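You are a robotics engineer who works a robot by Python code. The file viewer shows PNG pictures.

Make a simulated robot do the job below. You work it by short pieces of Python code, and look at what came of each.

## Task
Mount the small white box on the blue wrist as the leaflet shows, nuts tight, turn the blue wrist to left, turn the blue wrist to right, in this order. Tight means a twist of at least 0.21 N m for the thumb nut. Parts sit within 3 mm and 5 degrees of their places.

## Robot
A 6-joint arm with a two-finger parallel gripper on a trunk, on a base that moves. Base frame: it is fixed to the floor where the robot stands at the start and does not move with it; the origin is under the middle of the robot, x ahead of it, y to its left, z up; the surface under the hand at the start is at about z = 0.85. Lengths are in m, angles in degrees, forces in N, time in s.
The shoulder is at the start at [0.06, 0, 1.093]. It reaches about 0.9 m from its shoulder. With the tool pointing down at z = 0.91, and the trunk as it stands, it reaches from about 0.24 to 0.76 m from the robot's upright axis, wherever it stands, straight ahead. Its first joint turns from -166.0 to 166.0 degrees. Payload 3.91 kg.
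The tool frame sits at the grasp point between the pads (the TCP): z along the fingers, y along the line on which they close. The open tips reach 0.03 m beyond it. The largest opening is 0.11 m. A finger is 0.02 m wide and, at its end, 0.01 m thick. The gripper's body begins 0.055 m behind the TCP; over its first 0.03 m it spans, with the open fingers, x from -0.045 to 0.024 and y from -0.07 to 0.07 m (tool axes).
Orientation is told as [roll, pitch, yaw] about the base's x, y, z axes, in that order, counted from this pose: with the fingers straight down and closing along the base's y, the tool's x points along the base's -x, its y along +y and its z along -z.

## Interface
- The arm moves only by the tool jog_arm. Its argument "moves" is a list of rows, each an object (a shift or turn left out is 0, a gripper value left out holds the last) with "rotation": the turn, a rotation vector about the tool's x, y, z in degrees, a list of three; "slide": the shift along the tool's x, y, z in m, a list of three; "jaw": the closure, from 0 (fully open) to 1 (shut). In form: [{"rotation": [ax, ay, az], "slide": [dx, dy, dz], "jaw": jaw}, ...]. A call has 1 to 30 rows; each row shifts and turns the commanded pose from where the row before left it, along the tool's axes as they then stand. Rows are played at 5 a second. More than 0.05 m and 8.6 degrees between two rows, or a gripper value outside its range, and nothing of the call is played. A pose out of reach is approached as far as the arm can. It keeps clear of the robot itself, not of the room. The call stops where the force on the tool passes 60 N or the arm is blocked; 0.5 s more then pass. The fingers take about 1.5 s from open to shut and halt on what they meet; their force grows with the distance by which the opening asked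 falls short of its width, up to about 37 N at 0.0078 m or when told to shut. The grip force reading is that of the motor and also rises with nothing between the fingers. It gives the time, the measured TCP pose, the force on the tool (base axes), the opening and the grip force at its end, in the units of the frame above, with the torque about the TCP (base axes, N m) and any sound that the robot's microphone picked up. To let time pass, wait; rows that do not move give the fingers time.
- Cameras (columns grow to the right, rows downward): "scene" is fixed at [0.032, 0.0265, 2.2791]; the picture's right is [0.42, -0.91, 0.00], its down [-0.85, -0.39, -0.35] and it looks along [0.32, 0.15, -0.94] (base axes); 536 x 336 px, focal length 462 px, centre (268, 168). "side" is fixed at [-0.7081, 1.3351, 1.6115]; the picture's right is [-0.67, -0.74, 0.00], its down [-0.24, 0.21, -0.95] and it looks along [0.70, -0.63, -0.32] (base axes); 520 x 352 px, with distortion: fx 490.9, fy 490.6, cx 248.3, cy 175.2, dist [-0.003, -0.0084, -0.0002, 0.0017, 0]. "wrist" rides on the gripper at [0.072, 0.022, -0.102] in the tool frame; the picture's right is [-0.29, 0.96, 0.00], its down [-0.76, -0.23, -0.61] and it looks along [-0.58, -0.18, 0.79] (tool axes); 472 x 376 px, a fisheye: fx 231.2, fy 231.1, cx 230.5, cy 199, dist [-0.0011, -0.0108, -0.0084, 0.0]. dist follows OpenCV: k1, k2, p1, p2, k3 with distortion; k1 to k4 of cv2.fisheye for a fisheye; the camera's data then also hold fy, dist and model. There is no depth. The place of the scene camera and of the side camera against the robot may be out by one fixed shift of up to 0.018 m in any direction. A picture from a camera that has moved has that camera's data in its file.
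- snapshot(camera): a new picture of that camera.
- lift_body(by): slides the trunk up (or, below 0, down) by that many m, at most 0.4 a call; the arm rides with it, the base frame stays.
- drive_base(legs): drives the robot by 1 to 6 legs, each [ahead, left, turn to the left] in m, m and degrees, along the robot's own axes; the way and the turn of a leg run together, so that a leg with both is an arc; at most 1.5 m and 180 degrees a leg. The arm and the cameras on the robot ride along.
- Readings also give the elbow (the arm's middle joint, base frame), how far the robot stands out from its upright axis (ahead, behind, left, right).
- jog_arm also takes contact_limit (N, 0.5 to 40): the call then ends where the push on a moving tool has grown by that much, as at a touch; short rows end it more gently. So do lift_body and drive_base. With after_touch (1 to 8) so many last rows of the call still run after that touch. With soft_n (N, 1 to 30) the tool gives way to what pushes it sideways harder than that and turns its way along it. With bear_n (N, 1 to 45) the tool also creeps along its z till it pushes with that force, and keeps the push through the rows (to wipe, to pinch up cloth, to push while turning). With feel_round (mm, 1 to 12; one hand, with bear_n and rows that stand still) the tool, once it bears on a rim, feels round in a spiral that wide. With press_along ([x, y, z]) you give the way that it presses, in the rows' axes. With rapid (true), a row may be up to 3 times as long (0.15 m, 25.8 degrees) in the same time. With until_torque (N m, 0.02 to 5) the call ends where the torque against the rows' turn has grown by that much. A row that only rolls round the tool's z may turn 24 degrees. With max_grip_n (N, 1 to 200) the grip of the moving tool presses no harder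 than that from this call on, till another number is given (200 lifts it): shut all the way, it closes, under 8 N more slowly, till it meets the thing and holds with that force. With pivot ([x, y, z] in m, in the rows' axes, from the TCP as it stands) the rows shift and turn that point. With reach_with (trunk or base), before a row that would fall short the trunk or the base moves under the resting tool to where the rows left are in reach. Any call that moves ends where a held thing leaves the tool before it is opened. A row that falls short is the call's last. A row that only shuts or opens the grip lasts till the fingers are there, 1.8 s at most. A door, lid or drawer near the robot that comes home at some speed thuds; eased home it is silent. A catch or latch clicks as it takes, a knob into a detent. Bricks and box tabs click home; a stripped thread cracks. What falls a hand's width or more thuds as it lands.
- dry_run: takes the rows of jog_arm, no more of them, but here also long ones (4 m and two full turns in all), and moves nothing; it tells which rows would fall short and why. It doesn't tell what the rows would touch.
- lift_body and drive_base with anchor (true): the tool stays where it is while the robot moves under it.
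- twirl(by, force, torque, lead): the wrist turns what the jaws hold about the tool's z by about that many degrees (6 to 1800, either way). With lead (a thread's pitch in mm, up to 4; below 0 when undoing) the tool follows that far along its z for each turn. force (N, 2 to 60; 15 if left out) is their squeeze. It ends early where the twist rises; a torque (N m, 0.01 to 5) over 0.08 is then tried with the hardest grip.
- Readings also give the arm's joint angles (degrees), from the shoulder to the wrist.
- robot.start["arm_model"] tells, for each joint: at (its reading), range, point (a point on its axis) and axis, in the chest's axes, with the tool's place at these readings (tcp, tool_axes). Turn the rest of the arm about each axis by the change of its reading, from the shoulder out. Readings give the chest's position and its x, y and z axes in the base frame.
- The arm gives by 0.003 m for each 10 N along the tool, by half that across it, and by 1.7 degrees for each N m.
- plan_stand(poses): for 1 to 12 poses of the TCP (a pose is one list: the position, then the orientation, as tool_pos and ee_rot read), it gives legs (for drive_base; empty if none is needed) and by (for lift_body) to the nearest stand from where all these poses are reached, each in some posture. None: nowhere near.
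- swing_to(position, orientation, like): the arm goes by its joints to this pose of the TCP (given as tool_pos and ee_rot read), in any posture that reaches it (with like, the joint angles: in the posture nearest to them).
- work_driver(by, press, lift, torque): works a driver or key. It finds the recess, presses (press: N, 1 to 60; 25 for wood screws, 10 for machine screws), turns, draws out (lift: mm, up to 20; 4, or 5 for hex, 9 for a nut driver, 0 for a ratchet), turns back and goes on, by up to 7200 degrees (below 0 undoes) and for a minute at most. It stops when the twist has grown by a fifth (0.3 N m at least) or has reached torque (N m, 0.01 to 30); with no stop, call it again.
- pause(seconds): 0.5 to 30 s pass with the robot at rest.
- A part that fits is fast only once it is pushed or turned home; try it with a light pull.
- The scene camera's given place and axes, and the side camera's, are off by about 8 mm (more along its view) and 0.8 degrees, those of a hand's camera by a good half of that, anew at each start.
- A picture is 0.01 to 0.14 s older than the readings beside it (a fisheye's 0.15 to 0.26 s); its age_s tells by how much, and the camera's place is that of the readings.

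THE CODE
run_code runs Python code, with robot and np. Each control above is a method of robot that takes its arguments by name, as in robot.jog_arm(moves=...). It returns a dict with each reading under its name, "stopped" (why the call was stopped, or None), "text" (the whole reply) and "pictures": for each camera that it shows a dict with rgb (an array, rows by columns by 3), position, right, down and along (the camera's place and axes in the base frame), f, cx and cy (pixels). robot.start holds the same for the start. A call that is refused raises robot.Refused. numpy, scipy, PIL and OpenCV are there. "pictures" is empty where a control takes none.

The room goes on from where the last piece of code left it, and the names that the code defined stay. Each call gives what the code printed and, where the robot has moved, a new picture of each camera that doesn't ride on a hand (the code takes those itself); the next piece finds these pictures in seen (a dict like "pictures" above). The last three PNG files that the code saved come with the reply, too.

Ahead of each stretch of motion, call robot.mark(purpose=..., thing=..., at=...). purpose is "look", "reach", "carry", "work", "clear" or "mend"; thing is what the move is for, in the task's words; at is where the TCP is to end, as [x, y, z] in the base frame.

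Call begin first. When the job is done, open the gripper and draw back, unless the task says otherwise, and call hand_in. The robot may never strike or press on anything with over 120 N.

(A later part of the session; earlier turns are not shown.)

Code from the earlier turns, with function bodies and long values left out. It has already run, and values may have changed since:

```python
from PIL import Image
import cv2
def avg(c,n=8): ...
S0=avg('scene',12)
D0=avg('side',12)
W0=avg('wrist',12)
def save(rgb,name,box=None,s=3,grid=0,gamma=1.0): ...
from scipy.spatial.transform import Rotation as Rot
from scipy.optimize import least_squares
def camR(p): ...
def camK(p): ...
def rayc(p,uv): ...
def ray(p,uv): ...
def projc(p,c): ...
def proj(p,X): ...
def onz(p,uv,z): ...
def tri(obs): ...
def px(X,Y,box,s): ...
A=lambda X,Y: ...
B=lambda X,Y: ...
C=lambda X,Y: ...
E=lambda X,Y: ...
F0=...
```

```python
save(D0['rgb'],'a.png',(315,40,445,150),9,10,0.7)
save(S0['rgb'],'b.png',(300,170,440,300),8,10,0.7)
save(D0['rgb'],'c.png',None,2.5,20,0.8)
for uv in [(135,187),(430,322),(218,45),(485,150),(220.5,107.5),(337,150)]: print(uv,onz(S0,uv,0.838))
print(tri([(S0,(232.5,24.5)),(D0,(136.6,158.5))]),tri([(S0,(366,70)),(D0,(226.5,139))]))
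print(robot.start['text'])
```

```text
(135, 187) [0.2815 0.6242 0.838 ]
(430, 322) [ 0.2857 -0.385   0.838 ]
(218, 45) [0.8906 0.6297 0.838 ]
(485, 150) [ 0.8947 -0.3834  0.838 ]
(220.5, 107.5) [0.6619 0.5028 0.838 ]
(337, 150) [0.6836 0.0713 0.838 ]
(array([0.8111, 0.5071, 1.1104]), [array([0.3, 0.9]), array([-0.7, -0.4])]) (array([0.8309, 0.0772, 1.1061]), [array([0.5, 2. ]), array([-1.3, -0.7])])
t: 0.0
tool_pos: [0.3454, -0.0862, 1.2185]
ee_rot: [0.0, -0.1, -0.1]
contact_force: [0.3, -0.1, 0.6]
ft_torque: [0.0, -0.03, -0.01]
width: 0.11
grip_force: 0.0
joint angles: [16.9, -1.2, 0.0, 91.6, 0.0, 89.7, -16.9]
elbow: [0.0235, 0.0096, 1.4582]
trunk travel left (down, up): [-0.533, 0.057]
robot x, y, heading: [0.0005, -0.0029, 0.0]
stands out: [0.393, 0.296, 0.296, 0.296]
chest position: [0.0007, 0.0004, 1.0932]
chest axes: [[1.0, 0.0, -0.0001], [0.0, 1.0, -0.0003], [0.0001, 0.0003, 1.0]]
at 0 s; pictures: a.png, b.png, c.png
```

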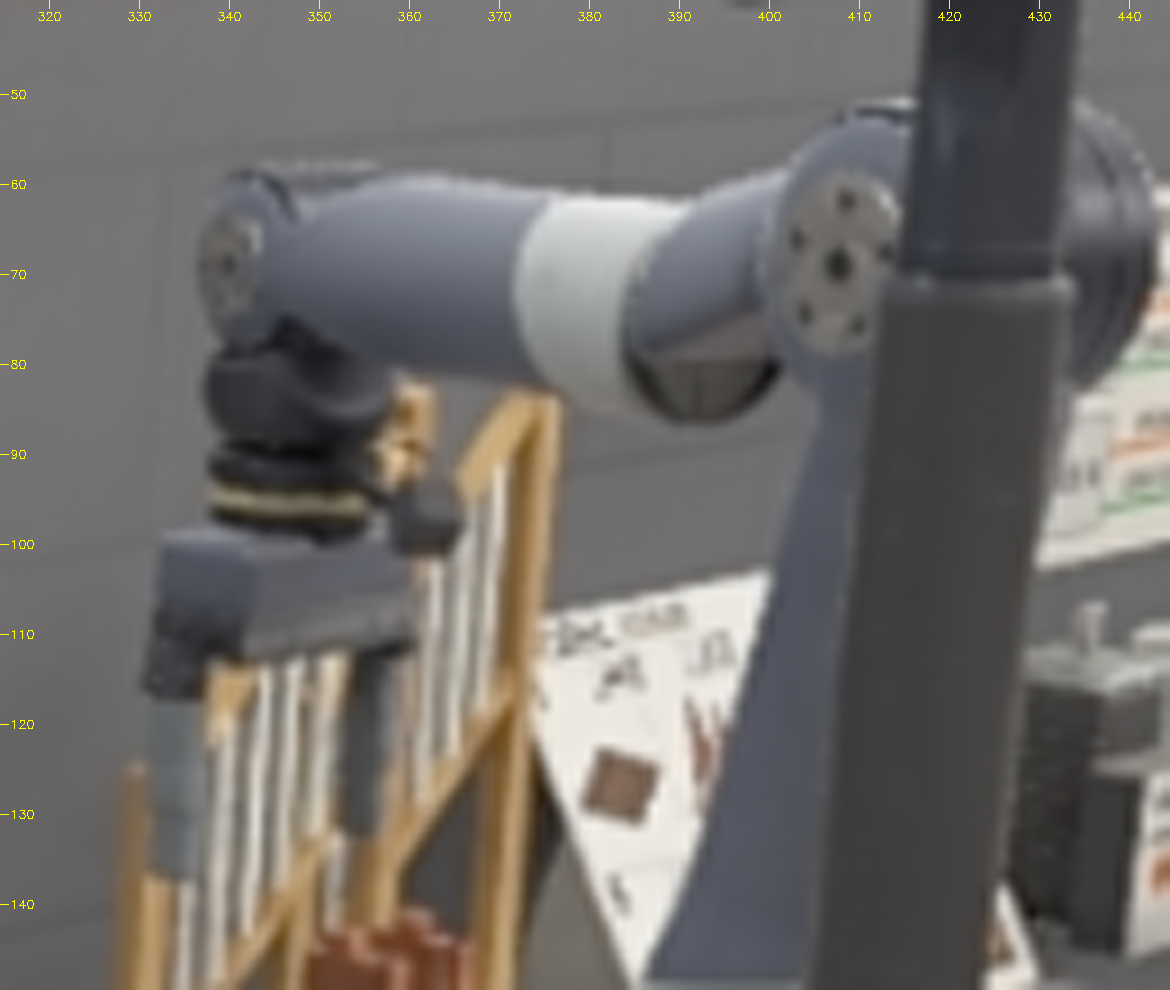

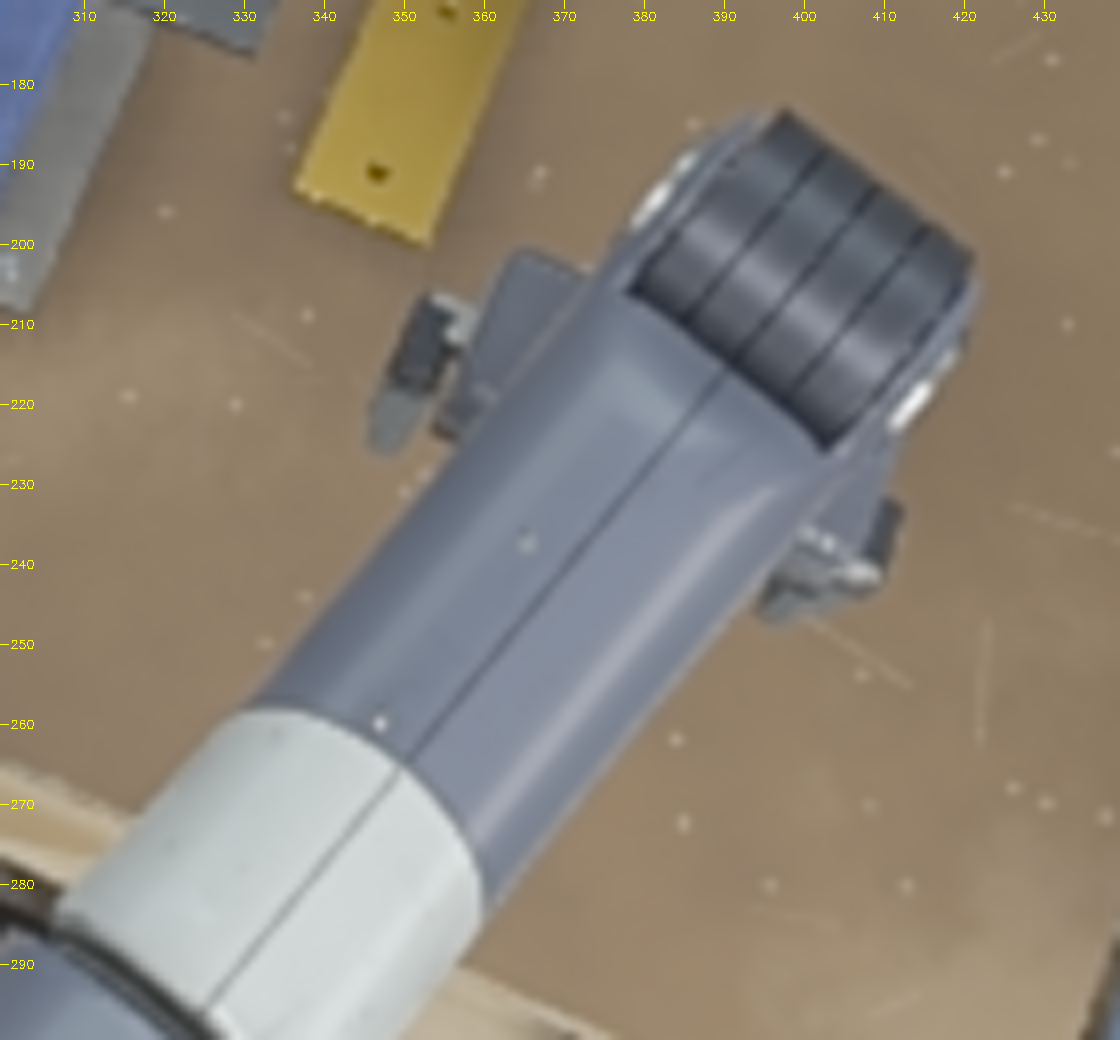

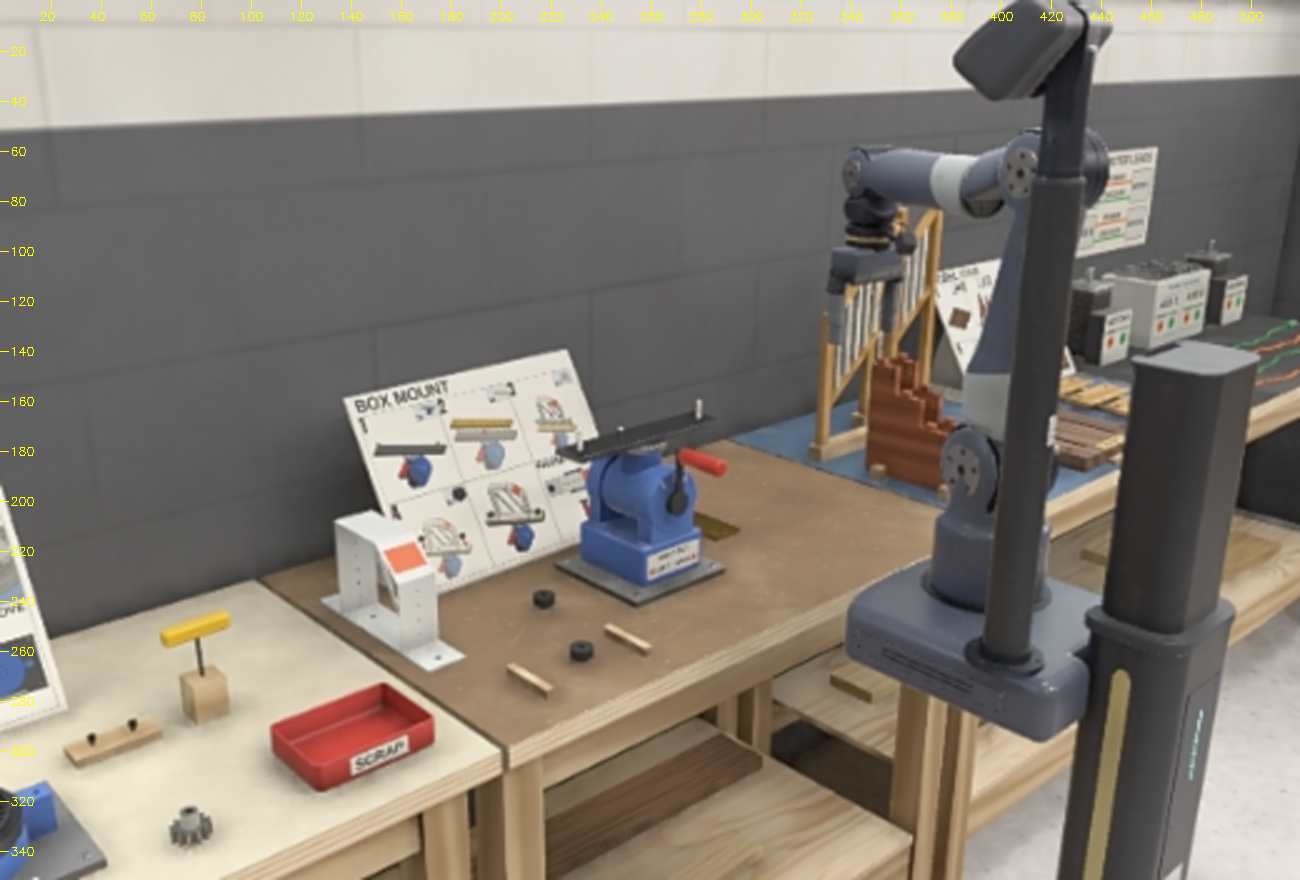

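```python
R0=np.diag([-1.,1,-1])
def rpy2R(r): return Rot.from_euler('xyz',r,degrees=True).as_matrix()@R0
def R2rpy(R): return Rot.from_matrix(R@R0).as_euler('xyz',degrees=True)
def Rz(a): return Rot.from_euler('z',a,degrees=True).as_matrix()
def Ry(a): return Rot.from_euler('y',a,degrees=True).as_matrix()
def Rx(a): return Rot.from_euler('x',a,degrees=True).as_matrix()
AM=robot.start['arm_model']
def fk(q,chest=(0,0,1.0932),CA=np.eye(3),all_=False):
    R=np.eye(3); t=np.zeros(3); pts=[]
    for i in range(7):
        p=np.array(AM['point'][i]); pts.append(R@p+t)
        ax=np.array(AM['axis'][i])
        if np.linalg.norm(ax)<.5: continue
        Ri=Rot.from_rotvec(ax/np.linalg.norm(ax)*np.radians(q[i]-AM['at'][i])).as_matrix()
        t=t+R@(p-Ri@p); R=R@Ri
    P=CA@(R@np.array(AM['tcp'])+t)+chest; RR=CA@R@np.array(AM['tool_axes']).T
    if all_: return P,RR,np.array(pts)@CA.T+chest
    return P,RR
def ik(P,R,q0,chest=(0,0,1.0932)):
    idx=[0,1,3,4,5,6]
    def f(x):
        q=np.zeros(7); q[idx]=x; p,r=fk(q,chest)
        return np.r_[(p-P)*5,Rot.from_matrix(r@R.T).as_rotvec()]
    s=least_squares(f,np.array(q0,float)[idx]); q=np.zeros(7); q[idx]=s.x
    return q,np.linalg.norm(s.fun)
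class St: pass
st=St(); st.P=np.array([0.3453,-0.0866,1.2193]); st.R=R0.copy(); st.last=robot.start; st.log=[]
def rows_from(poses,P=None,R=None):
    P=st.P if P is None else P; R=st.R if R is None else R
    rows=[]
    for e in poses:
        p,r=np.array(e[0],float),e[1]
        row={'slide':[float(v) for v in R.T@(p-P)],'rotation':[float(v) for v in Rot.from_matrix(R.T@r).as_rotvec(degrees=True)]}
        if len(e)>2 and e[2] is not None: row['jaw']=float(e[2])
        rows.append(row); P,R=p,r
    return rows
def jw(w): return float(np.clip(1-w/0.11,0,1))
from scipy.interpolate import CubicSpline, PchipInterpolator
from scipy.spatial.transform import Slerp
def path(wps,v=0.03,w=7.5,jaw=None,ease=True,P=None,R=None):
    Ps=[st.P if P is None else P]+[np.array(a[0],float) for a in wps]; Rs=[st.R if R is None else R]+[a[1] for a in wps]
    d=[max(np.linalg.norm(Ps[i+1]-Ps[i])/v,np.degrees(Rot.from_matrix(Rs[i].T@Rs[i+1]).magnitude())/w,1e-3) for i in range(len(wps))]
    s=np.r_[0,np.cumsum(d)]; sp=PchipInterpolator(s,np.array(Ps)); sl=Slerp(s,Rot.from_matrix(np.array(Rs)))
    n=int(np.ceil(s[-1]-1e-6))+(2 if ease else 0); n=max(n,1)
    wt=np.ones(n)
    if ease and n>=3: wt[0]=wt[-1]=0.35
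    if ease and n>=6: wt[1]=wt[-2]=0.75
    u=np.clip(np.cumsum(wt)/wt.sum()*s[-1],0,s[-1])
    return [(sp(x),sl(x).as_matrix(),jaw) for x in u]
def meas(r=None):
    r=r or st.last
    return np.array(r['tool_pos']),rpy2R(r['ee_rot'])
def brief(r):
    print('t',r['t'],'pos',r['tool_pos'],'rot',r['ee_rot'],'F',r['contact_force'],'T',r['ft_torque'],'w',r['width'],'g',r['grip_force'],'q',r['joint angles'],'stop',r['stopped'])
    for l in r['text'].split('\n'):
        if l.split(':')[0] not in ('t','tool_pos','ee_rot','contact_force','ft_torque','width','grip_force','joint angles','elbow','trunk travel left (down, up)','robot x, y, heading','stands out','chest position','chest axes'): print('  >',l)
def play(poses,quiet=False,**kw):
    assert len(poses)<=30,len(poses)
    r=robot.jog_arm(moves=rows_from(poses),**kw)
    st.last=r
    if r['stopped']: st.P,st.R=meas(r)
    else: st.P,st.R=np.array(poses[-1][0],float),poses[-1][1]
    st.log.append((st.P.copy(),st.R.copy(),{k:v for k,v in r.items() if k!='pictures'}))
    if not quiet: brief(r); print('  cmd',st.P,R2rpy(st.R),'chest',r['chest position'])
    return r
# nominal hand camera in tool frame
Pm,Rm=meas(robot.start)
print(Rm.T@(W0['position']-Pm), Rm.T@camR(W0), R0.T@camR(W0))
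for x in [0.08,0.09,0.1,0.11,0.1175,-0.06,-0.08]: print(x,proj(W0,st.P+R0@np.array([x,0,0.027])))
for P in [(0.655,-0.011,0.88),(0.655,-0.035,0.95)]:
    q,e=ik(np.array(P),R0,robot.start['joint angles']); print(q,e); print(fk(q,all_=True)[2])
save(W0['rgb'],'a.png',(70,110,440,290),3.4,20)
```

```text
[ 0.0722  0.0216 -0.1031] [[-0.2888 -0.7615 -0.5802]
 [ 0.9574 -0.229  -0.176 ]
 [ 0.0011 -0.6063  0.7952]] [[-0.2905 -0.76   -0.5813]
 [ 0.9569 -0.2303 -0.177 ]
 [ 0.0006 -0.6076  0.7942]]
0.08 [186.2139  48.4955]
0.09 [180.2365  32.5408]
0.1 [174.4126  17.1482]
0.11 [168.8279   2.5473]
0.1175 [164.8434  -7.7615]
-0.06 [252.1349 232.7588]
-0.08 [257.3995 248.0956]
[ 1.0296 64.8486  0.     54.4002 -0.0143 60.7582 -1.0298] 8.855974625004071e-13
[[ 0.0599 -0.0003  0.9277]
 [ 0.0599 -0.0004  1.0934]
 [ 0.1587 -0.0021  1.1398]
 [ 0.3765 -0.0061  1.2753]
 [ 0.4557 -0.0075  1.1966]
 [ 0.655  -0.0111  1.085 ]
 [ 0.655  -0.0111  1.015 ]]
[ 3.3339 58.7304  0.     53.1502 -0.0134 68.1258 -3.3368] 6.043661038681175e-08
[[ 0.0599 -0.0003  0.9277]
 [ 0.0599 -0.0004  1.0934]
 [ 0.153  -0.0058  1.15  ]
 [ 0.3548 -0.0176  1.308 ]
 [ 0.4434 -0.0228  1.2401]
 [ 0.655  -0.0351  1.155 ]
 [ 0.655  -0.0351  1.085 ]]
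at 0 s; pictures: a.png
```

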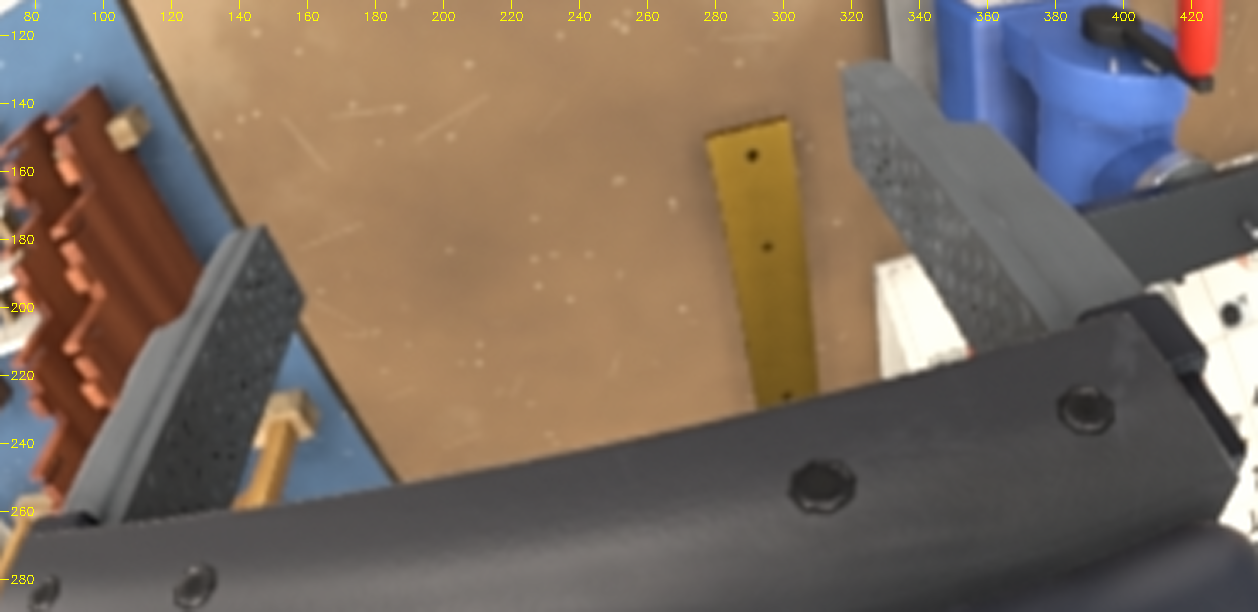

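```python
for x in [0.01,-0.01]:
    for y in [0.055,-0.055]: print(x,y,proj(W0,W0['position']+R0@(np.array([x,y,0.03])-[0.072,0.022,-0.102])))
G=lambda X,Y:px(X,Y,(260,30),5)
OBS=[]  # (view,name,uv,sigma)
for k,(a,b) in F0.items():
    sg=1.0 if k in('hend','topNL','plFR','studLtop') else 0.4
    OBS+= [('S',k,a,sg),('D',k,b,sg)]
for k,a in {'h1':A(897,612),'h2':A(967,452),'h3':A(1098,133),'scrL':A(184,553),'scrR':A(529,708),'leafBR':A(823,287)}.items(): OBS.append(('S',k,a,0.3))
for k,a in {'h1':G(156,628),'h2':G(178,763),'h3':G(207,983),'brNL':G(208,571),'brNR':G(86,602),'baseFR':G(346,347),'baseFL':G(679,307),'scrL':G(655,333),'scrR':G(382,376),'nutB':G(869,192),'boxhN':G(987,384),'studLbase':G(984,684),'studLtop':G(1022,720),'pintop':G(897,742),'plFL':G(1018,620),'boxNR':G(962,353),'leafBR':G(336,792)}.items(): OBS.append(('W0',k,a,0.5))
VW={'W0':W0}
CAMT=np.array([0.072,0.022,-0.102]); CAMR=R0.T@camR(W0)
u,s_,vt=np.linalg.svd(CAMR); CAMR=u@vt
def adj(p,e):
    q=dict(p); R=camR(p); q['position']=np.array(p['position'])+R@e[:3]
    R=R@Rot.from_rotvec(e[3:6]).as_matrix(); q['right'],q['down'],q['along']=R.T
    return q
TOOLOBS=[]  # (tool point, uv, sigma)
PRI=[]      # functions of the point dict giving residuals
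def BA(verbose=True):
    global PT,EC,CAM
    cnt={}
    for v,k,uv,sg in OBS: cnt.setdefault(k,[]).append((v,uv))
    base={'S':S0,'D':D0,**VW}
    names=[k for k in cnt if len(cnt[k])>=2]; vs=list(VW)
    X0=np.array([tri([(base[v],uv) for v,uv in cnt[k]])[0] for k in names])
    byv={v:[(names.index(k),uv,sg) for vv,k,uv,sg in OBS if vv==v and k in names] for v in base}
    byv={v:(np.array([a[0] for a in l]),np.array([a[1] for a in l]),np.array([a[2] for a in l])) for v,l in byv.items() if l}
    nv=len(vs)
    def cams(x):
        c={'S':adj(S0,x[0:6]),'D':adj(D0,x[6:12])}
        for i,v in enumerate(vs): c[v]=adj(VW[v],x[12:18]+x[18+6*i:24+6*i])
        return c
    def f(x):
        c=cams(x); X=x[18+6*nv:].reshape(-1,3); r=[]
        for v,(ii,uv,sg) in byv.items(): r.append(((proj(c[v],X[ii])-uv)/sg[:,None]).ravel())
        r.append(x[:18]/np.array([.012]*3+[.012]*3+[.012]*3+[.012]*3+[.004]*3+[.007]*3))
        r.append(x[18:18+6*nv]/np.tile([.0004]*3+[.0012]*3,nv))
        tc=adj({**W0,'position':CAMT,'right':CAMR[:,0],'down':CAMR[:,1],'along':CAMR[:,2]},x[12:18])
        for g in TOOLOBS: r.append(np.atleast_1d(g(tc)))
        d=dict(zip(names,X))
        for g in PRI: r.append(np.atleast_1d(g(d)))
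        return np.concatenate(r)
    s=least_squares(f,np.r_[np.zeros(18+6*nv),X0.ravel()],loss='soft_l1',f_scale=2,x_scale=0.001)
    x=s.x; PT=dict(zip(names,x[18+6*nv:].reshape(-1,3))); EC=x[:18].reshape(3,6); CAM=cams(x)
    sd=np.sqrt(np.diag(np.linalg.inv(s.jac.T@s.jac)))
    if verbose:
        print('cost',s.cost,len(s.fun)); print(EC); print('sd',sd[12:18])
        for i,k in enumerate(names): print(k,PT[k],np.round(sd[18+6*nv+3*i:21+6*nv+3*i]*1000,1),' '.join('%s:%.1f'%(v,np.linalg.norm(proj(CAM[v],PT[k])-uv)) for v,uv in cnt[k]))
    return s
PRI.append(lambda d:np.array([d['h1'][2]-d['h3'][2],d['h1'][2]-d['h2'][2],d['h1'][2]-d['brNL'][2],d['h1'][2]-d['brNR'][2],(d['h1'][2]-d['boxhN'][2])/2,d['boxhM'][2]-d['boxhN'][2],d['nutA'][2]-d['nutB'][2],d['baseFL'][2]-d['baseFR'][2],d['studLtop'][2]-d['studRtop'][2],d['studLbase'][2]-d['studRbase'][2]])/0.0007)
BA();
```

```text
0.01 0.055 [309.8256 134.0523]
0.01 -0.055 [150.9095 177.0326]
-0.01 0.055 [313.3351 160.9672]
-0.01 -0.055 [163.201  198.7972]
cost 16.885062020634656 176
[[-0.0068  0.0008 -0.     -0.0083 -0.0085  0.0031]
 [-0.0041  0.0026  0.0021  0.0064  0.0049 -0.0067]
 [-0.0008  0.0004 -0.0001  0.0001  0.0053 -0.0008]]
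sd [0.0038 0.0038 0.0039 0.0051 0.0058 0.0046]
studLbase [0.5063 0.3107 1.0698] [5.1 4.8 5.3] S:0.4 D:0.4 W0:0.2
studLtop [0.5068 0.3117 1.0954] [5.2 5.1 5.2] S:0.5 D:0.4 W0:0.2
studRbase [0.5058 0.08   1.0697] [5.2 4.6 5.3] S:0.2 D:0.3
studRtop [0.509  0.0802 1.0956] [5.1 4.6 5.3] S:0.3 D:0.4
pintop [0.5069 0.2363 1.0848] [5.  4.6 5.2] S:0.2 D:0.3 W0:0.3
plFL [0.4802 0.3296 1.0686] [5.1 4.8 5.3] S:0.3 D:0.5 W0:0.8
plBL [0.5363 0.3304 1.0662] [5.4 4.9 5.5] S:0.1 D:0.2
plFR [0.4807 0.0609 1.0693] [5.8 5.1 6.7] S:0.2 D:0.3
baseFL [0.4181 0.286  0.8643] [5.3 4.7 6.2] S:0.2 D:0.5 W0:0.4
baseFR [0.4174 0.1054 0.8641] [5.1 4.5 6.2] S:0.3 D:0.4 W0:0.2
hend [0.3536 0.1954 1.0572] [5.3 5.  6.3] S:0.3 D:0.3
nutA [0.5092 0.3754 0.8731] [5.8 5.  6.2] S:0.2 D:0.2
nutB [0.3579 0.4344 0.873 ] [5.3 5.  6.2] S:0.2 D:0.4 W0:0.7
boxhN [0.4757 0.574  0.8587] [6.  5.6 6.5] S:0.1 D:0.2 W0:0.2
boxhM [0.6321 0.5729 0.8585] [6.7 5.8 6.6] S:0.2 D:0.2
boxNL [0.454  0.6021 0.8585] [6.  5.7 6.5] S:0.3 D:0.2
boxNR [0.4552 0.544  0.858 ] [5.9 5.5 6.5] S:0.1 D:0.1 W0:0.2
topFL [0.6662 0.6029 0.9951] [6.5 5.9 6.2] S:0.1 D:0.1
topFR [0.6665 0.5463 0.9954] [6.4 5.7 6.2] S:0.1 D:0.2
shL [0.5163 0.6014 0.9555] [6.  5.7 6.1] S:0.5 D:0.4
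shR [0.5173 0.5461 0.955 ] [5.9 5.5 6. ] S:0.0 D:0.0
topNL [0.565  0.6011 0.9952] [6.8 6.2 6.8] S:0.1 D:0.1
brNL [0.5103 0.03   0.8585] [5.6 4.7 6.5] S:0.4 D:0.4 W0:0.2
brNR [ 0.5113 -0.0279  0.8588] [5.6 4.9 6.5] S:0.1 D:0.2 W0:0.2
h1 [0.532  0.0016 0.8587] [5.7 4.8 6.5] S:0.0 W0:0.0
h2 [0.6079 0.0011 0.8588] [6.2 5.  6.5] S:0.1 W0:0.3
h3 [0.7646 0.002  0.8588] [7.3 5.4 6.5] S:0.2 W0:0.6
scrL [0.4329 0.2721 0.8621] [5.4 4.9 7. ] S:0.2 W0:0.6
scrR [0.4311 0.1193 0.868 ] [5.4 4.7 7.5] S:0.1 W0:0.2
leafBR [0.6496 0.0818 0.8603] [6.7 5.1 7.9] S:0.2 W0:0.4
at 0 s; pictures: none, as the robot has not moved
```

```python
robot.mark(purpose='reach',thing='brass strip (leaflet step 2)',at=[0.63,0.0,0.885])
r=play(path([((0.565,-0.04,1.09),R0)],v=0.035,jaw=jw(0.08)))
W1=avg('wrist',8); S1=avg('scene',6); D1=avg('side',6)
print(W1['position'],W1['position']-R0@CAMT)
save(W1['rgb'],'a.png',None,2.8,20)
```

```text
t 3.1 pos [0.5649, -0.0406, 1.0904] rot [0.0, -0.1, -0.1] F [0.0, -0.3, -0.7] T [0.0, -0.04, 0.03] w 0.08 g 0.0 q [4.6, 35.5, 0.0, 68.7, 0.0, 75.8, -4.6] stop None
  > joints allow a turn about the tool's z of: [170.0, -160.0]
  cmd [ 0.565 -0.04   1.09 ] [0. 0. 0.] chest [0.0002, -0.0009, 1.0933]
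[ 0.4929 -0.0185  1.1916] [ 0.5649 -0.0405  1.0896]
at 3 s; pictures: scene, side, a.png
```

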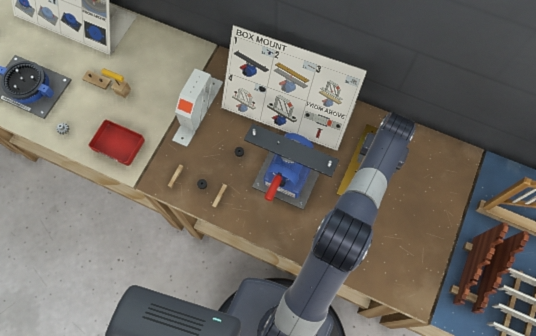

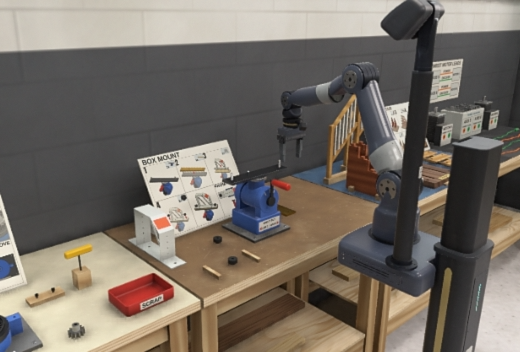

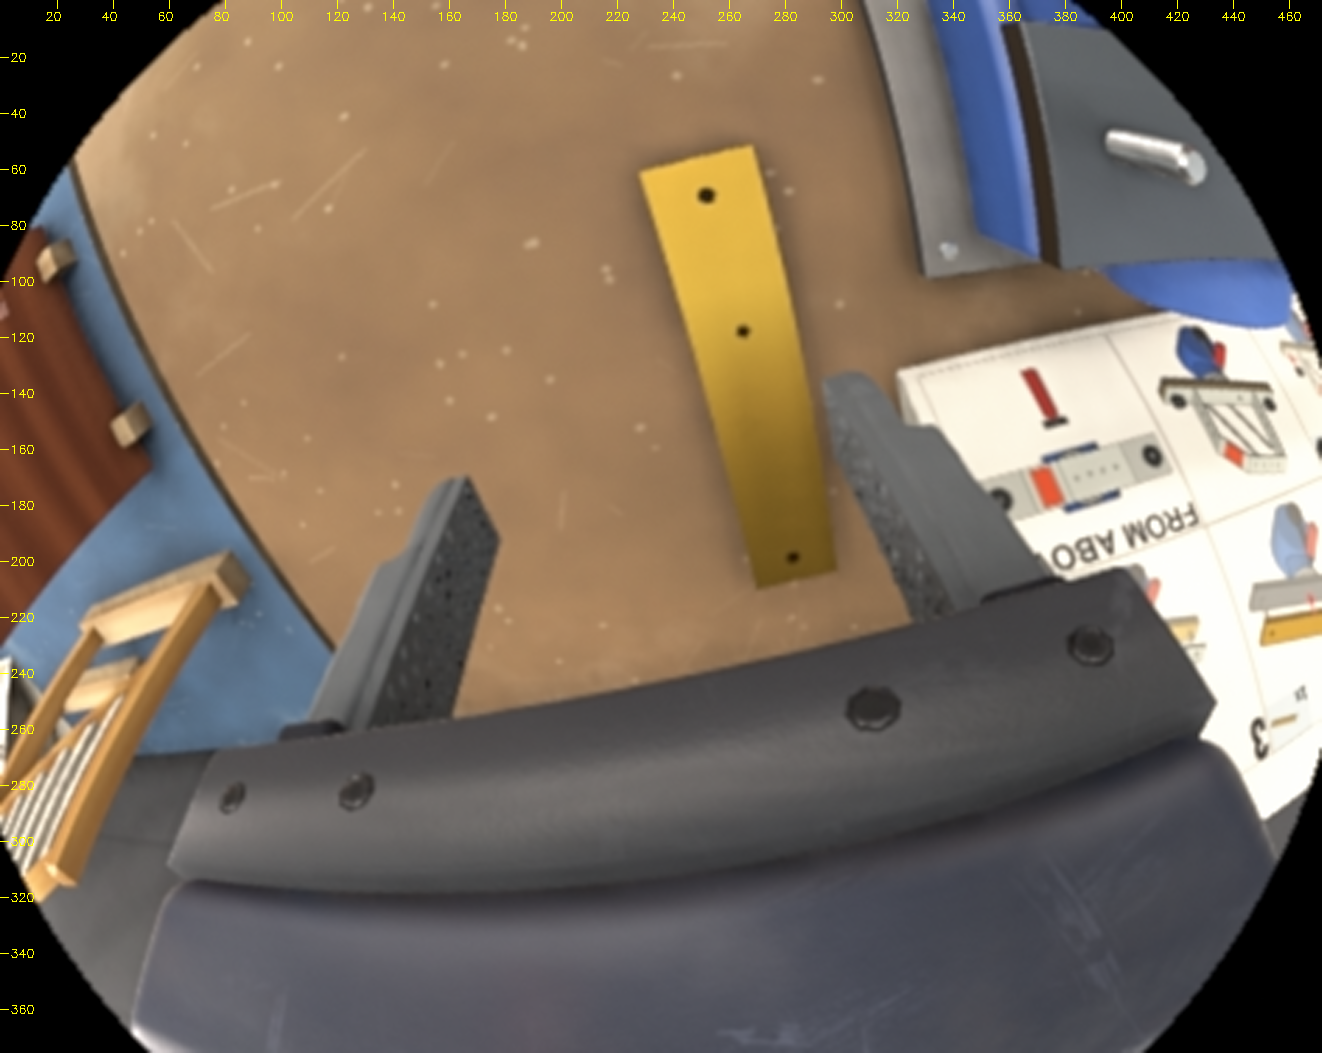

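```python
save(W1['rgb'],'a.png',(215,0,445,220),5.5,10)
save(D1['rgb'],'b.png',(255,85,330,185),11,10,0.7)
save(W1['rgb'],'c.png',(130,120,330,220),6,10)
for i in range(4):
    r=robot.snapshot(camera='wrist'); print(r['pictures']['wrist']['position'],r['pictures']['wrist']['along'],r.get('tool_pos'),r['text'])
```

```text
[ 0.4929 -0.0185  1.1916] [ 0.5813 -0.1783 -0.7939] None taken
[ 0.4929 -0.0185  1.1916] [ 0.5813 -0.1783 -0.7939] None taken
[ 0.4929 -0.0185  1.1916] [ 0.5813 -0.1783 -0.7939] None taken
[ 0.4929 -0.0185  1.1916] [ 0.5813 -0.1783 -0.7939] None taken
at 3 s; pictures: a.png, b.png, c.png
```

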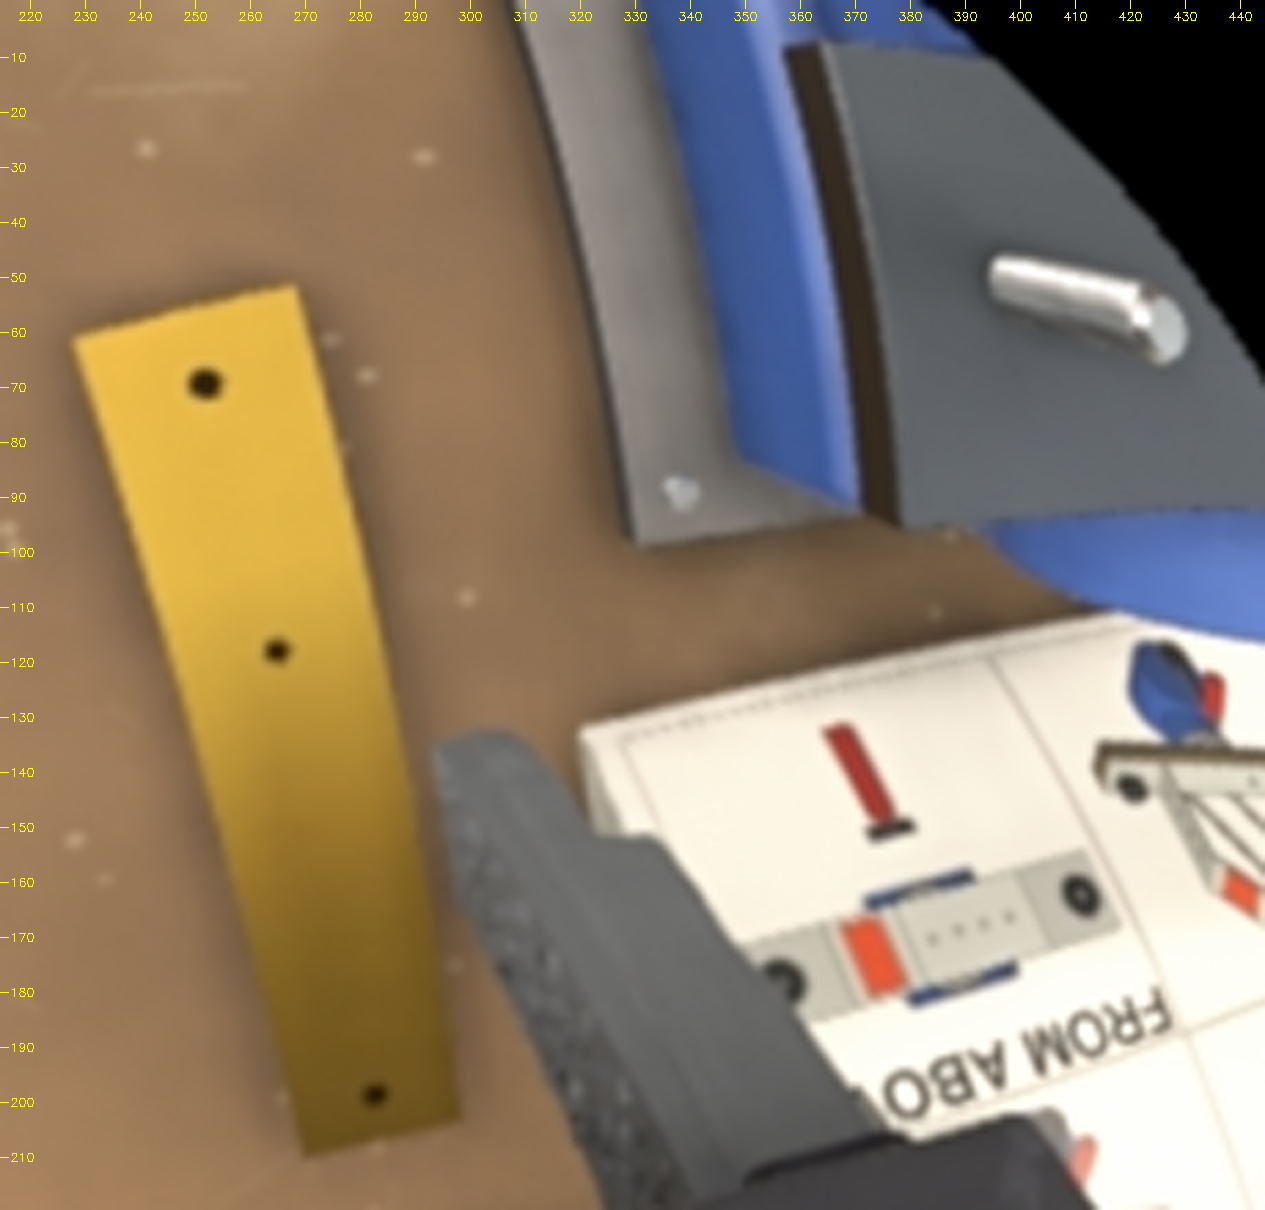

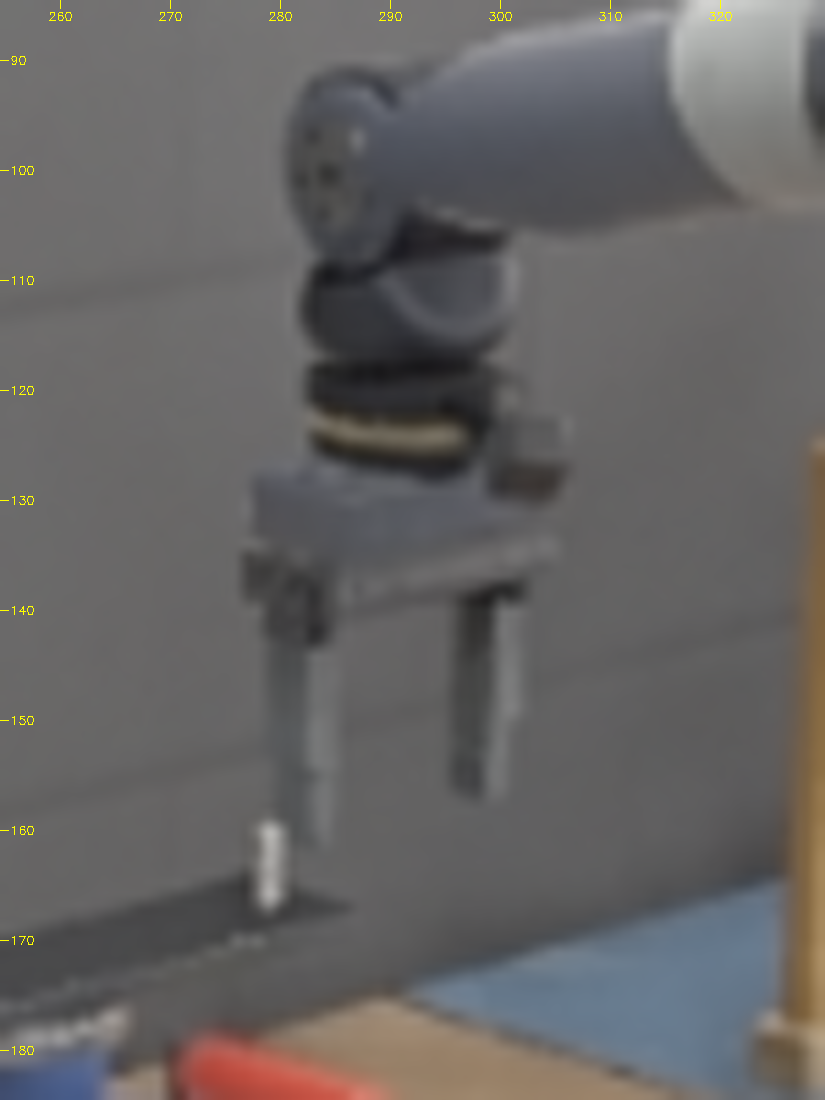

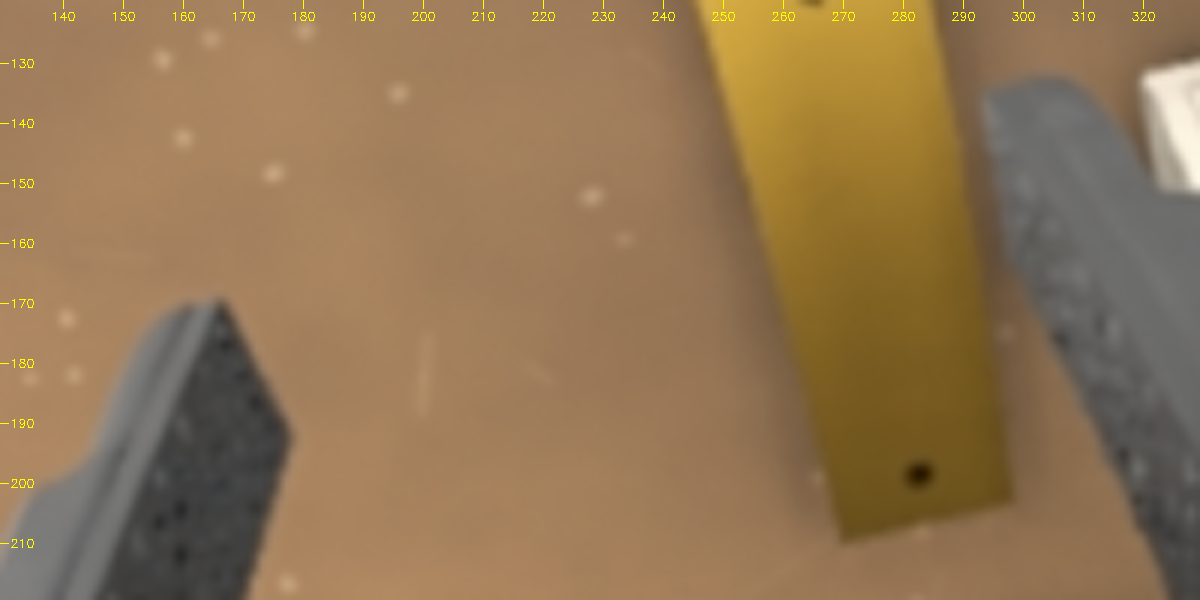

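```python
from scipy import ndimage as ndi
def gray(p): return np.asarray(p['rgb'],float).mean(2)
def blob(p,uv,rad=4,sign=-1):
    g=gray(p); uv=np.array(uv,float)
    for it in range(4):
        x0,y0=np.round(uv).astype(int); n=int(rad+2)
        ys,xs=np.mgrid[max(y0-n,0):min(y0+n+1,g.shape[0]),max(x0-n,0):min(x0+n+1,g.shape[1])]
        a=g[ys,xs]; rr=np.hypot(xs-uv[0],ys-uv[1]); ring=(rr>rad)&(rr<rad+1.5)
        bg=np.median(a[ring]); w=sign*(a-bg)*(rr<=rad); w=np.clip(w-0.15*w.max(),0,None)
        uv=np.array([(w*xs).sum(),(w*ys).sum()])/w.sum()
    return uv
def specks(p,s1=1.0,s2=3,th=5):
    g=gray(p); d=ndi.gaussian_filter(g,s1)-ndi.gaussian_filter(g,s2)
    rgb=np.asarray(p['rgb'],float)+1
    brown=(rgb[...,0]/rgb[...,2]>1.25)&(rgb[...,0]/rgb[...,2]<2.0)&(rgb[...,0]/rgb[...,1]>1.08)&(rgb[...,0]/rgb[...,1]<1.42)&(g>60)
    m=(d==ndi.maximum_filter(d,7))&(d>th)&ndi.binary_erosion(brown,iterations=5)
    out=[]
    for y,x in zip(*np.nonzero(m)):
        H=np.array([[d[y,x+1]+d[y,x-1]-2*d[y,x],(d[y+1,x+1]+d[y-1,x-1]-d[y+1,x-1]-d[y-1,x+1])/4],[0,d[y+1,x]+d[y-1,x]-2*d[y,x]]]);H[1,0]=H[0,1]
        ev=np.linalg.eigvalsh(H)
        if ev[1]/ev[0]<0.4: continue
        out.append(np.array([x,y])-np.linalg.solve(H,[(d[y,x+1]-d[y,x-1])/2,(d[y+1,x]-d[y-1,x])/2]))
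    return np.array(out)
H1=lambda X,Y:px(X,Y,(215,0),5.5)
VW['W1']=W1
for k,a in {'h1':blob(W1,H1(205,383),5),'h2':blob(W1,H1(277,651)),'h3':blob(W1,H1(375,1094)),'brNL':H1(297,284),'brNR':H1(73,340),'brFL':H1(462,1120),'brFR':H1(303,1158),'plFR':H1(826,41),'plBR':H1(903,528),'studRtop':H1(1166,330),'studRbase':H1(1003,279),'leafBR':H1(579,729)}.items(): OBS.append(('W1',k,a,0.3 if k[0]=='h' else 0.6))
OBS+=[('S','brFL',A(1055,70),.5),('S','brFR',A(1174,122),.5),('S','plBR',A(833,358),.5)]
def fingerobs(w,pts):
    X=np.array([[.01,w/2,.03],[-.01,w/2,.03],[.01,-w/2,.03],[-.01,-w/2,.03]])
    return X,np.array(pts,float)
FO=[fingerobs(.11,[(317,130.5),(320.5,158.5),(147,176),(159.5,197.5)]),fingerobs(.08,[(293.3,135),(297,163),(166.5,169),(178.5,192)])]
TC0={**W0,'position':CAMT,'right':CAMR[:,0],'down':CAMR[:,1],'along':CAMR[:,2]}
def ff(x):
    tc=adj(TC0,x[:6]); r=[]
    for X,uv in FO: r.append(((proj(tc,X+np.sign(X)*[x[7],x[6],0])-uv)/0.4).ravel())
    return np.r_[np.concatenate(r),x[:3]/0.01,x[3:6]/0.007,x[6]/0.002,x[7]/0.002]
s=least_squares(ff,np.zeros(8)); print(s.x,s.cost,adj(TC0,s.x[:6])['position'])
BA();
```

```text
[-0.0005 -0.0002  0.0109 -0.0024 -0.0005 -0.0057 -0.0001 -0.0005] 7.021010097006338 [ 0.066   0.0196 -0.0932]
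cost 19.98424562525316 212
[[-0.0071  0.0026  0.0013 -0.0075 -0.0083  0.0055]
 [-0.0042  0.0032  0.0049  0.0076  0.0058 -0.0047]
 [-0.0007  0.0005 -0.0005  0.0015  0.0057 -0.0003]]
sd [0.0038 0.0037 0.0038 0.0037 0.003  0.0037]
studLbase [0.5054 0.3097 1.071 ] [4.1 4.1 4.2] S:0.4 D:0.4 W0:0.2
studLtop [0.5055 0.3102 1.0972] [4.2 4.4 4.1] S:0.5 D:0.5 W0:0.3
studRbase [0.505  0.0792 1.0708] [3.9 3.9 4.2] S:0.3 D:0.2 W1:0.1
studRtop [0.5063 0.08   1.0975] [3.8 3.9 4.1] S:0.5 D:0.2 W1:0.2
pintop [0.5057 0.2354 1.0862] [4.  4.  4.3] S:0.1 D:0.3 W0:0.2
plFL [0.4793 0.3286 1.0701] [4.1 4.1 4.3] S:0.3 D:0.5 W0:0.8
plBL [0.5351 0.3294 1.0678] [4.3 4.2 4.4] S:0.1 D:0.2
plFR [0.4782 0.0606 1.0714] [3.9 4.1 4.7] S:0.2 D:0.5 W1:0.0
baseFL [0.4173 0.2855 0.8663] [4.3 4.2 4.6] S:0.2 D:0.5 W0:0.4
baseFR [0.4163 0.1053 0.8661] [4.2 4.  4.6] S:0.3 D:0.4 W0:0.2
hend [0.3526 0.1951 1.0585] [4.7 4.6 5.5] S:0.3 D:0.4
nutA [0.5084 0.3744 0.8751] [4.5 4.4 4.6] S:0.2 D:0.3
nutB [0.3575 0.4336 0.8749] [4.3 4.5 4.6] S:0.2 D:0.3 W0:0.7
boxhN [0.4751 0.5727 0.861 ] [4.6 4.8 4.7] S:0.1 D:0.1 W0:0.2
boxhM [0.6315 0.5713 0.8608] [5.  4.8 4.7] S:0.2 D:0.2
boxNL [0.4538 0.6008 0.8606] [4.8 4.9 4.8] S:0.3 D:0.3
boxNR [0.4547 0.5428 0.8601] [4.6 4.7 4.7] S:0.1 D:0.1 W0:0.2
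topFL [0.6654 0.601  0.9971] [5.  4.8 4.9] S:0.1 D:0.1
topFR [0.6657 0.5445 0.9974] [4.9 4.6 4.8] S:0.2 D:0.2
shL [0.5159 0.5998 0.9574] [4.8 4.8 4.7] S:0.5 D:0.4
shR [0.5168 0.5446 0.9569] [4.7 4.6 4.6] S:0.0 D:0.0
topNL [0.5645 0.5993 0.9971] [5.7 5.2 5.6] S:0.2 D:0.2
brNL [0.509  0.0303 0.8608] [4.1 4.  4.6] S:0.2 D:0.4 W0:0.4 W1:0.3
brNR [ 0.5094 -0.0273  0.8612] [4.1 4.  4.6] S:0.2 D:0.2 W0:0.2 W1:0.2
h1 [0.5298 0.0014 0.8611] [4.1 3.9 4.6] S:0.1 W0:0.2 W1:0.1
h2 [0.6055 0.0012 0.8612] [4.2 4.  4.6] S:0.2 W0:0.3 W1:0.1
h3 [0.7622 0.0012 0.8612] [4.7 4.1 4.6] S:0.3 W0:0.2 W1:0.1
scrL [0.4319 0.2716 0.8642] [4.4 4.3 5.7] S:0.2 W0:0.5
scrR [0.4298 0.1191 0.8703] [4.4 4.1 6.4] S:0.1 W0:0.3
leafBR [0.6472 0.0814 0.8636] [4.7 4.1 6. ] S:0.2 W0:0.5 W1:0.2
brFL [0.7811 0.0288 0.862 ] [6.8 4.3 8.1] W1:0.0 S:0.0
brFR [ 0.7766 -0.0268  0.8671] [7.3 4.3 8.7] W1:0.4 S:0.5
plBR [0.5334 0.0605 1.0708] [4.  4.1 4.8] W1:0.0 S:0.1
at 3 s; pictures: none, as the robot has not moved
```

```python
TOOLOBS.append(lambda tc: np.concatenate([((proj(tc,X+np.sign(X)*[-0.0005,0,0])-uv)/0.4).ravel() for X,uv in FO]))
BA();
def addspecks(views,z):
    global OBS
    OBS=[o for o in OBS if not o[1].startswith('sp')]
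    base={'S':S0,'D':D0,**VW}
    L=[]
    for v in views:
        for uv in specks(base[v],th=2.5):
            X=onz(CAM[v],uv,z)
            if 0.3<X[0]<0.88 and -0.37<X[1]<0.6: L.append((v,uv,X))
    used=set(); n=0
    for i,(v,uv,X) in enumerate(L):
        if i in used: continue
        g=[j for j in range(len(L)) if j not in used and np.linalg.norm(L[j][2]-X)<0.003]
        if len(g)>=3 and len(set(L[j][0] for j in g))==len(g):
            for j in g: OBS.append((L[j][0],'sp%d'%n,L[j][1],0.3)); used.add(j)
            n+=1
    print(n,'specks')
addspecks(['S','W0','W1'],PT['h1'][2]-0.002)
PRI.append(lambda d:(lambda z:(z-z.mean())/0.0003)(np.array([d[k][2] for k in d if k.startswith('sp')])))
s=BA(False); print(s.cost,EC,np.mean([PT[k][2] for k in PT if k.startswith('sp')]))
for k in PT:
    if not k.startswith('sp'): print(k,PT[k])
```

```text
cost 30.113837745109958 228
[[-0.0041  0.0021  0.0088 -0.0078 -0.0072  0.0022]
 [-0.0018  0.0086  0.0099  0.0063  0.0033 -0.0072]
 [-0.0016  0.0004  0.0105  0.0008  0.0062 -0.0041]]
sd [0.0005 0.0005 0.0003 0.0035 0.0028 0.0019]
studLbase [0.5104 0.3076 1.0613] [1.4 2.  1.6] S:0.4 D:0.4 W0:0.2
studLtop [0.5104 0.308  1.0876] [1.7 2.6 1.5] S:0.6 D:0.6 W0:0.4
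studRbase [0.5108 0.0768 1.061 ] [0.7 1.3 1.5] S:0.3 D:0.2 W1:0.1
studRtop [0.5121 0.0776 1.0879] [0.7 1.4 1.4] S:0.5 D:0.2 W1:0.2
pintop [0.511  0.2332 1.0764] [1.3 1.7 1.8] S:0.1 D:0.3 W0:0.3
plFL [0.4843 0.3264 1.0602] [1.5 2.2 1.9] S:0.4 D:0.5 W0:0.8
plBL [0.5402 0.3274 1.058 ] [1.8 2.2 2.2] S:0.1 D:0.2
plFR [0.4839 0.058  1.0618] [0.7 1.8 2.7] S:0.2 D:0.5 W1:0.0
baseFL [0.4223 0.2827 0.8561] [1.6 2.1 2.3] S:0.2 D:0.6 W0:0.4
baseFR [0.4219 0.1022 0.8559] [1.3 1.4 2.3] S:0.3 D:0.4 W0:0.2
hend [0.3576 0.1923 1.0491] [2.9 2.9 4. ] S:0.3 D:0.3
nutA [0.5133 0.3721 0.8648] [2.  2.4 2.4] S:0.2 D:0.2
nutB [0.3619 0.4309 0.8647] [1.7 2.8 2.3] S:0.2 D:0.4 W0:0.8
boxhN [0.4794 0.5705 0.8505] [2.  3.3 2.3] S:0.0 D:0.2 W0:0.2
boxhM [0.6361 0.5697 0.8503] [2.6 3.2 2.4] S:0.2 D:0.2
boxNL [0.4579 0.5986 0.8501] [2.4 3.4 2.8] S:0.3 D:0.2
boxNR [0.459  0.5405 0.8496] [2.  3.1 2.6] S:0.1 D:0.1 W0:0.3
topFL [0.67   0.5998 0.9868] [2.7 3.2 2.7] S:0.1 D:0.1
topFR [0.6704 0.5433 0.9871] [2.5 3.  2.7] S:0.1 D:0.2
shL [0.5201 0.5981 0.9472] [2.4 3.3 2.6] S:0.5 D:0.4
shR [0.5212 0.5428 0.9467] [2.2 3.  2.5] S:0.0 D:0.0
topNL [0.5688 0.5978 0.9869] [3.9 3.9 4.1] S:0.1 D:0.1
brNL [0.515  0.0272 0.8507] [1.2 1.1 2.2] S:0.2 D:0.5 W0:0.3 W1:0.3
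brNR [ 0.5157 -0.0306  0.8511] [1.2 1.  2.2] S:0.2 D:0.1 W0:0.1 W1:0.2
h1 [ 0.536  -0.0017  0.851 ] [1.1 0.9 2.1] S:0.1 W0:0.3 W1:0.1
h2 [ 0.6119 -0.0017  0.8511] [1.3 1.  2.2] S:0.2 W0:0.4 W1:0.1
h3 [ 0.7692 -0.0012  0.851 ] [2.1 1.2 2.2] S:0.3 W0:0.2 W1:0.1
scrL [0.4371 0.2689 0.8538] [1.9 2.3 4.1] S:0.2 W0:0.5
scrR [0.4354 0.1161 0.8604] [2.  1.7 5.1] S:0.1 W0:0.3
leafBR [0.6533 0.0789 0.8536] [2.4 1.6 4.5] S:0.2 W0:0.5 W1:0.2
brFL [0.7877 0.0265 0.8523] [5.4 1.7 7. ] W1:0.0 S:0.1
brFR [ 0.7834 -0.0292  0.8575] [6.  1.5 7.7] W1:0.4 S:0.5
plBR [0.5393 0.058  1.0612] [1.1 1.8 2.8] W1:0.0 S:0.1
15 specks
39.85585003053636 [[-0.0059  0.0003  0.0141 -0.0094 -0.0055  0.0021]
 [-0.0011  0.0068  0.0164  0.0052  0.0032 -0.0088]
 [-0.0014  0.0004  0.0105  0.0014  0.005  -0.0044]] 0.8471220412451763
studLbase [0.5101 0.3068 1.0611]
studLtop [0.5102 0.3073 1.0874]
studRbase [0.5108 0.0769 1.0609]
studRtop [0.5122 0.0778 1.0877]
pintop [0.5109 0.2327 1.0762]
plFL [0.4841 0.3256 1.0601]
plBL [0.5399 0.3265 1.0577]
plFR [0.4839 0.0582 1.0616]
baseFL [0.4222 0.2816 0.8566]
baseFR [0.4218 0.1017 0.8564]
hend [0.3579 0.192  1.0493]
nutA [0.513  0.3707 0.8651]
nutB [0.362  0.4292 0.865 ]
boxhN [0.4792 0.5683 0.8505]
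boxhM [0.6354 0.5674 0.8503]
boxNL [0.458  0.5962 0.8501]
boxNR [0.4588 0.5384 0.8498]
topFL [0.6694 0.5976 0.9861]
topFR [0.6698 0.5413 0.9864]
shL [0.52   0.5958 0.9469]
shR [0.521  0.5407 0.9465]
topNL [0.5685 0.5956 0.9864]
brNL [0.5148 0.027  0.8509]
brNR [ 0.5155 -0.0307  0.8512]
h1 [ 0.5357 -0.0018  0.8511]
h2 [ 0.6116 -0.0018  0.8512]
h3 [ 0.7684 -0.0015  0.8512]
scrL [0.437  0.2679 0.8542]
scrR [0.4355 0.1157 0.8599]
leafBR [0.6528 0.0785 0.8539]
brFL [0.786  0.0261 0.8535]
brFR [ 0.7817 -0.0293  0.8587]
plBR [0.5394 0.0583 1.0608]
at 3 s; pictures: none, as the robot has not moved
```

```python
def wcam(p): return adj(p,EC[2])
def tcam(): return adj(TC0,EC[2])
print(proj(tcam(),[0.093,0,0.027]))
robot.mark(purpose='reach',thing='brass strip (leaflet step 2)',at=[0.629,-0.002,0.879])
r=play(path([((0.615,-0.014,0.975),R0),((0.629,-0.0015,0.890),R0)],v=0.035,jaw=jw(0.072)))
W2=avg('wrist',8)
save(W2['rgb'],'a.png',None,2.8,20)
for k in ['h1','h2','h3']: print(k,proj(wcam(W2),PT[k]))
```

```text
[177.5649  14.044 ]
t 5.3 pos [0.629, -0.0004, 0.8906] rot [-0.1, 0.0, -0.1] F [0.0, 0.2, -0.5] T [0.01, -0.01, 0.01] w 0.0721 g 0.1 q [0.2, 60.0, 0.0, 62.3, -0.1, 57.7, -0.1] stop None
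  > joints allow a turn about the tool's z of: [170.0, -170.0]
  cmd [ 0.629  -0.0015  0.89  ] [0. 0. 0.] chest [0.0006, -0.0008, 1.0933]
h1 [180.5007  17.7586]
h2 [221.9713 135.2092]
h3 [268.9096 276.7558]
at 5 s; pictures: scene, side, a.png
```

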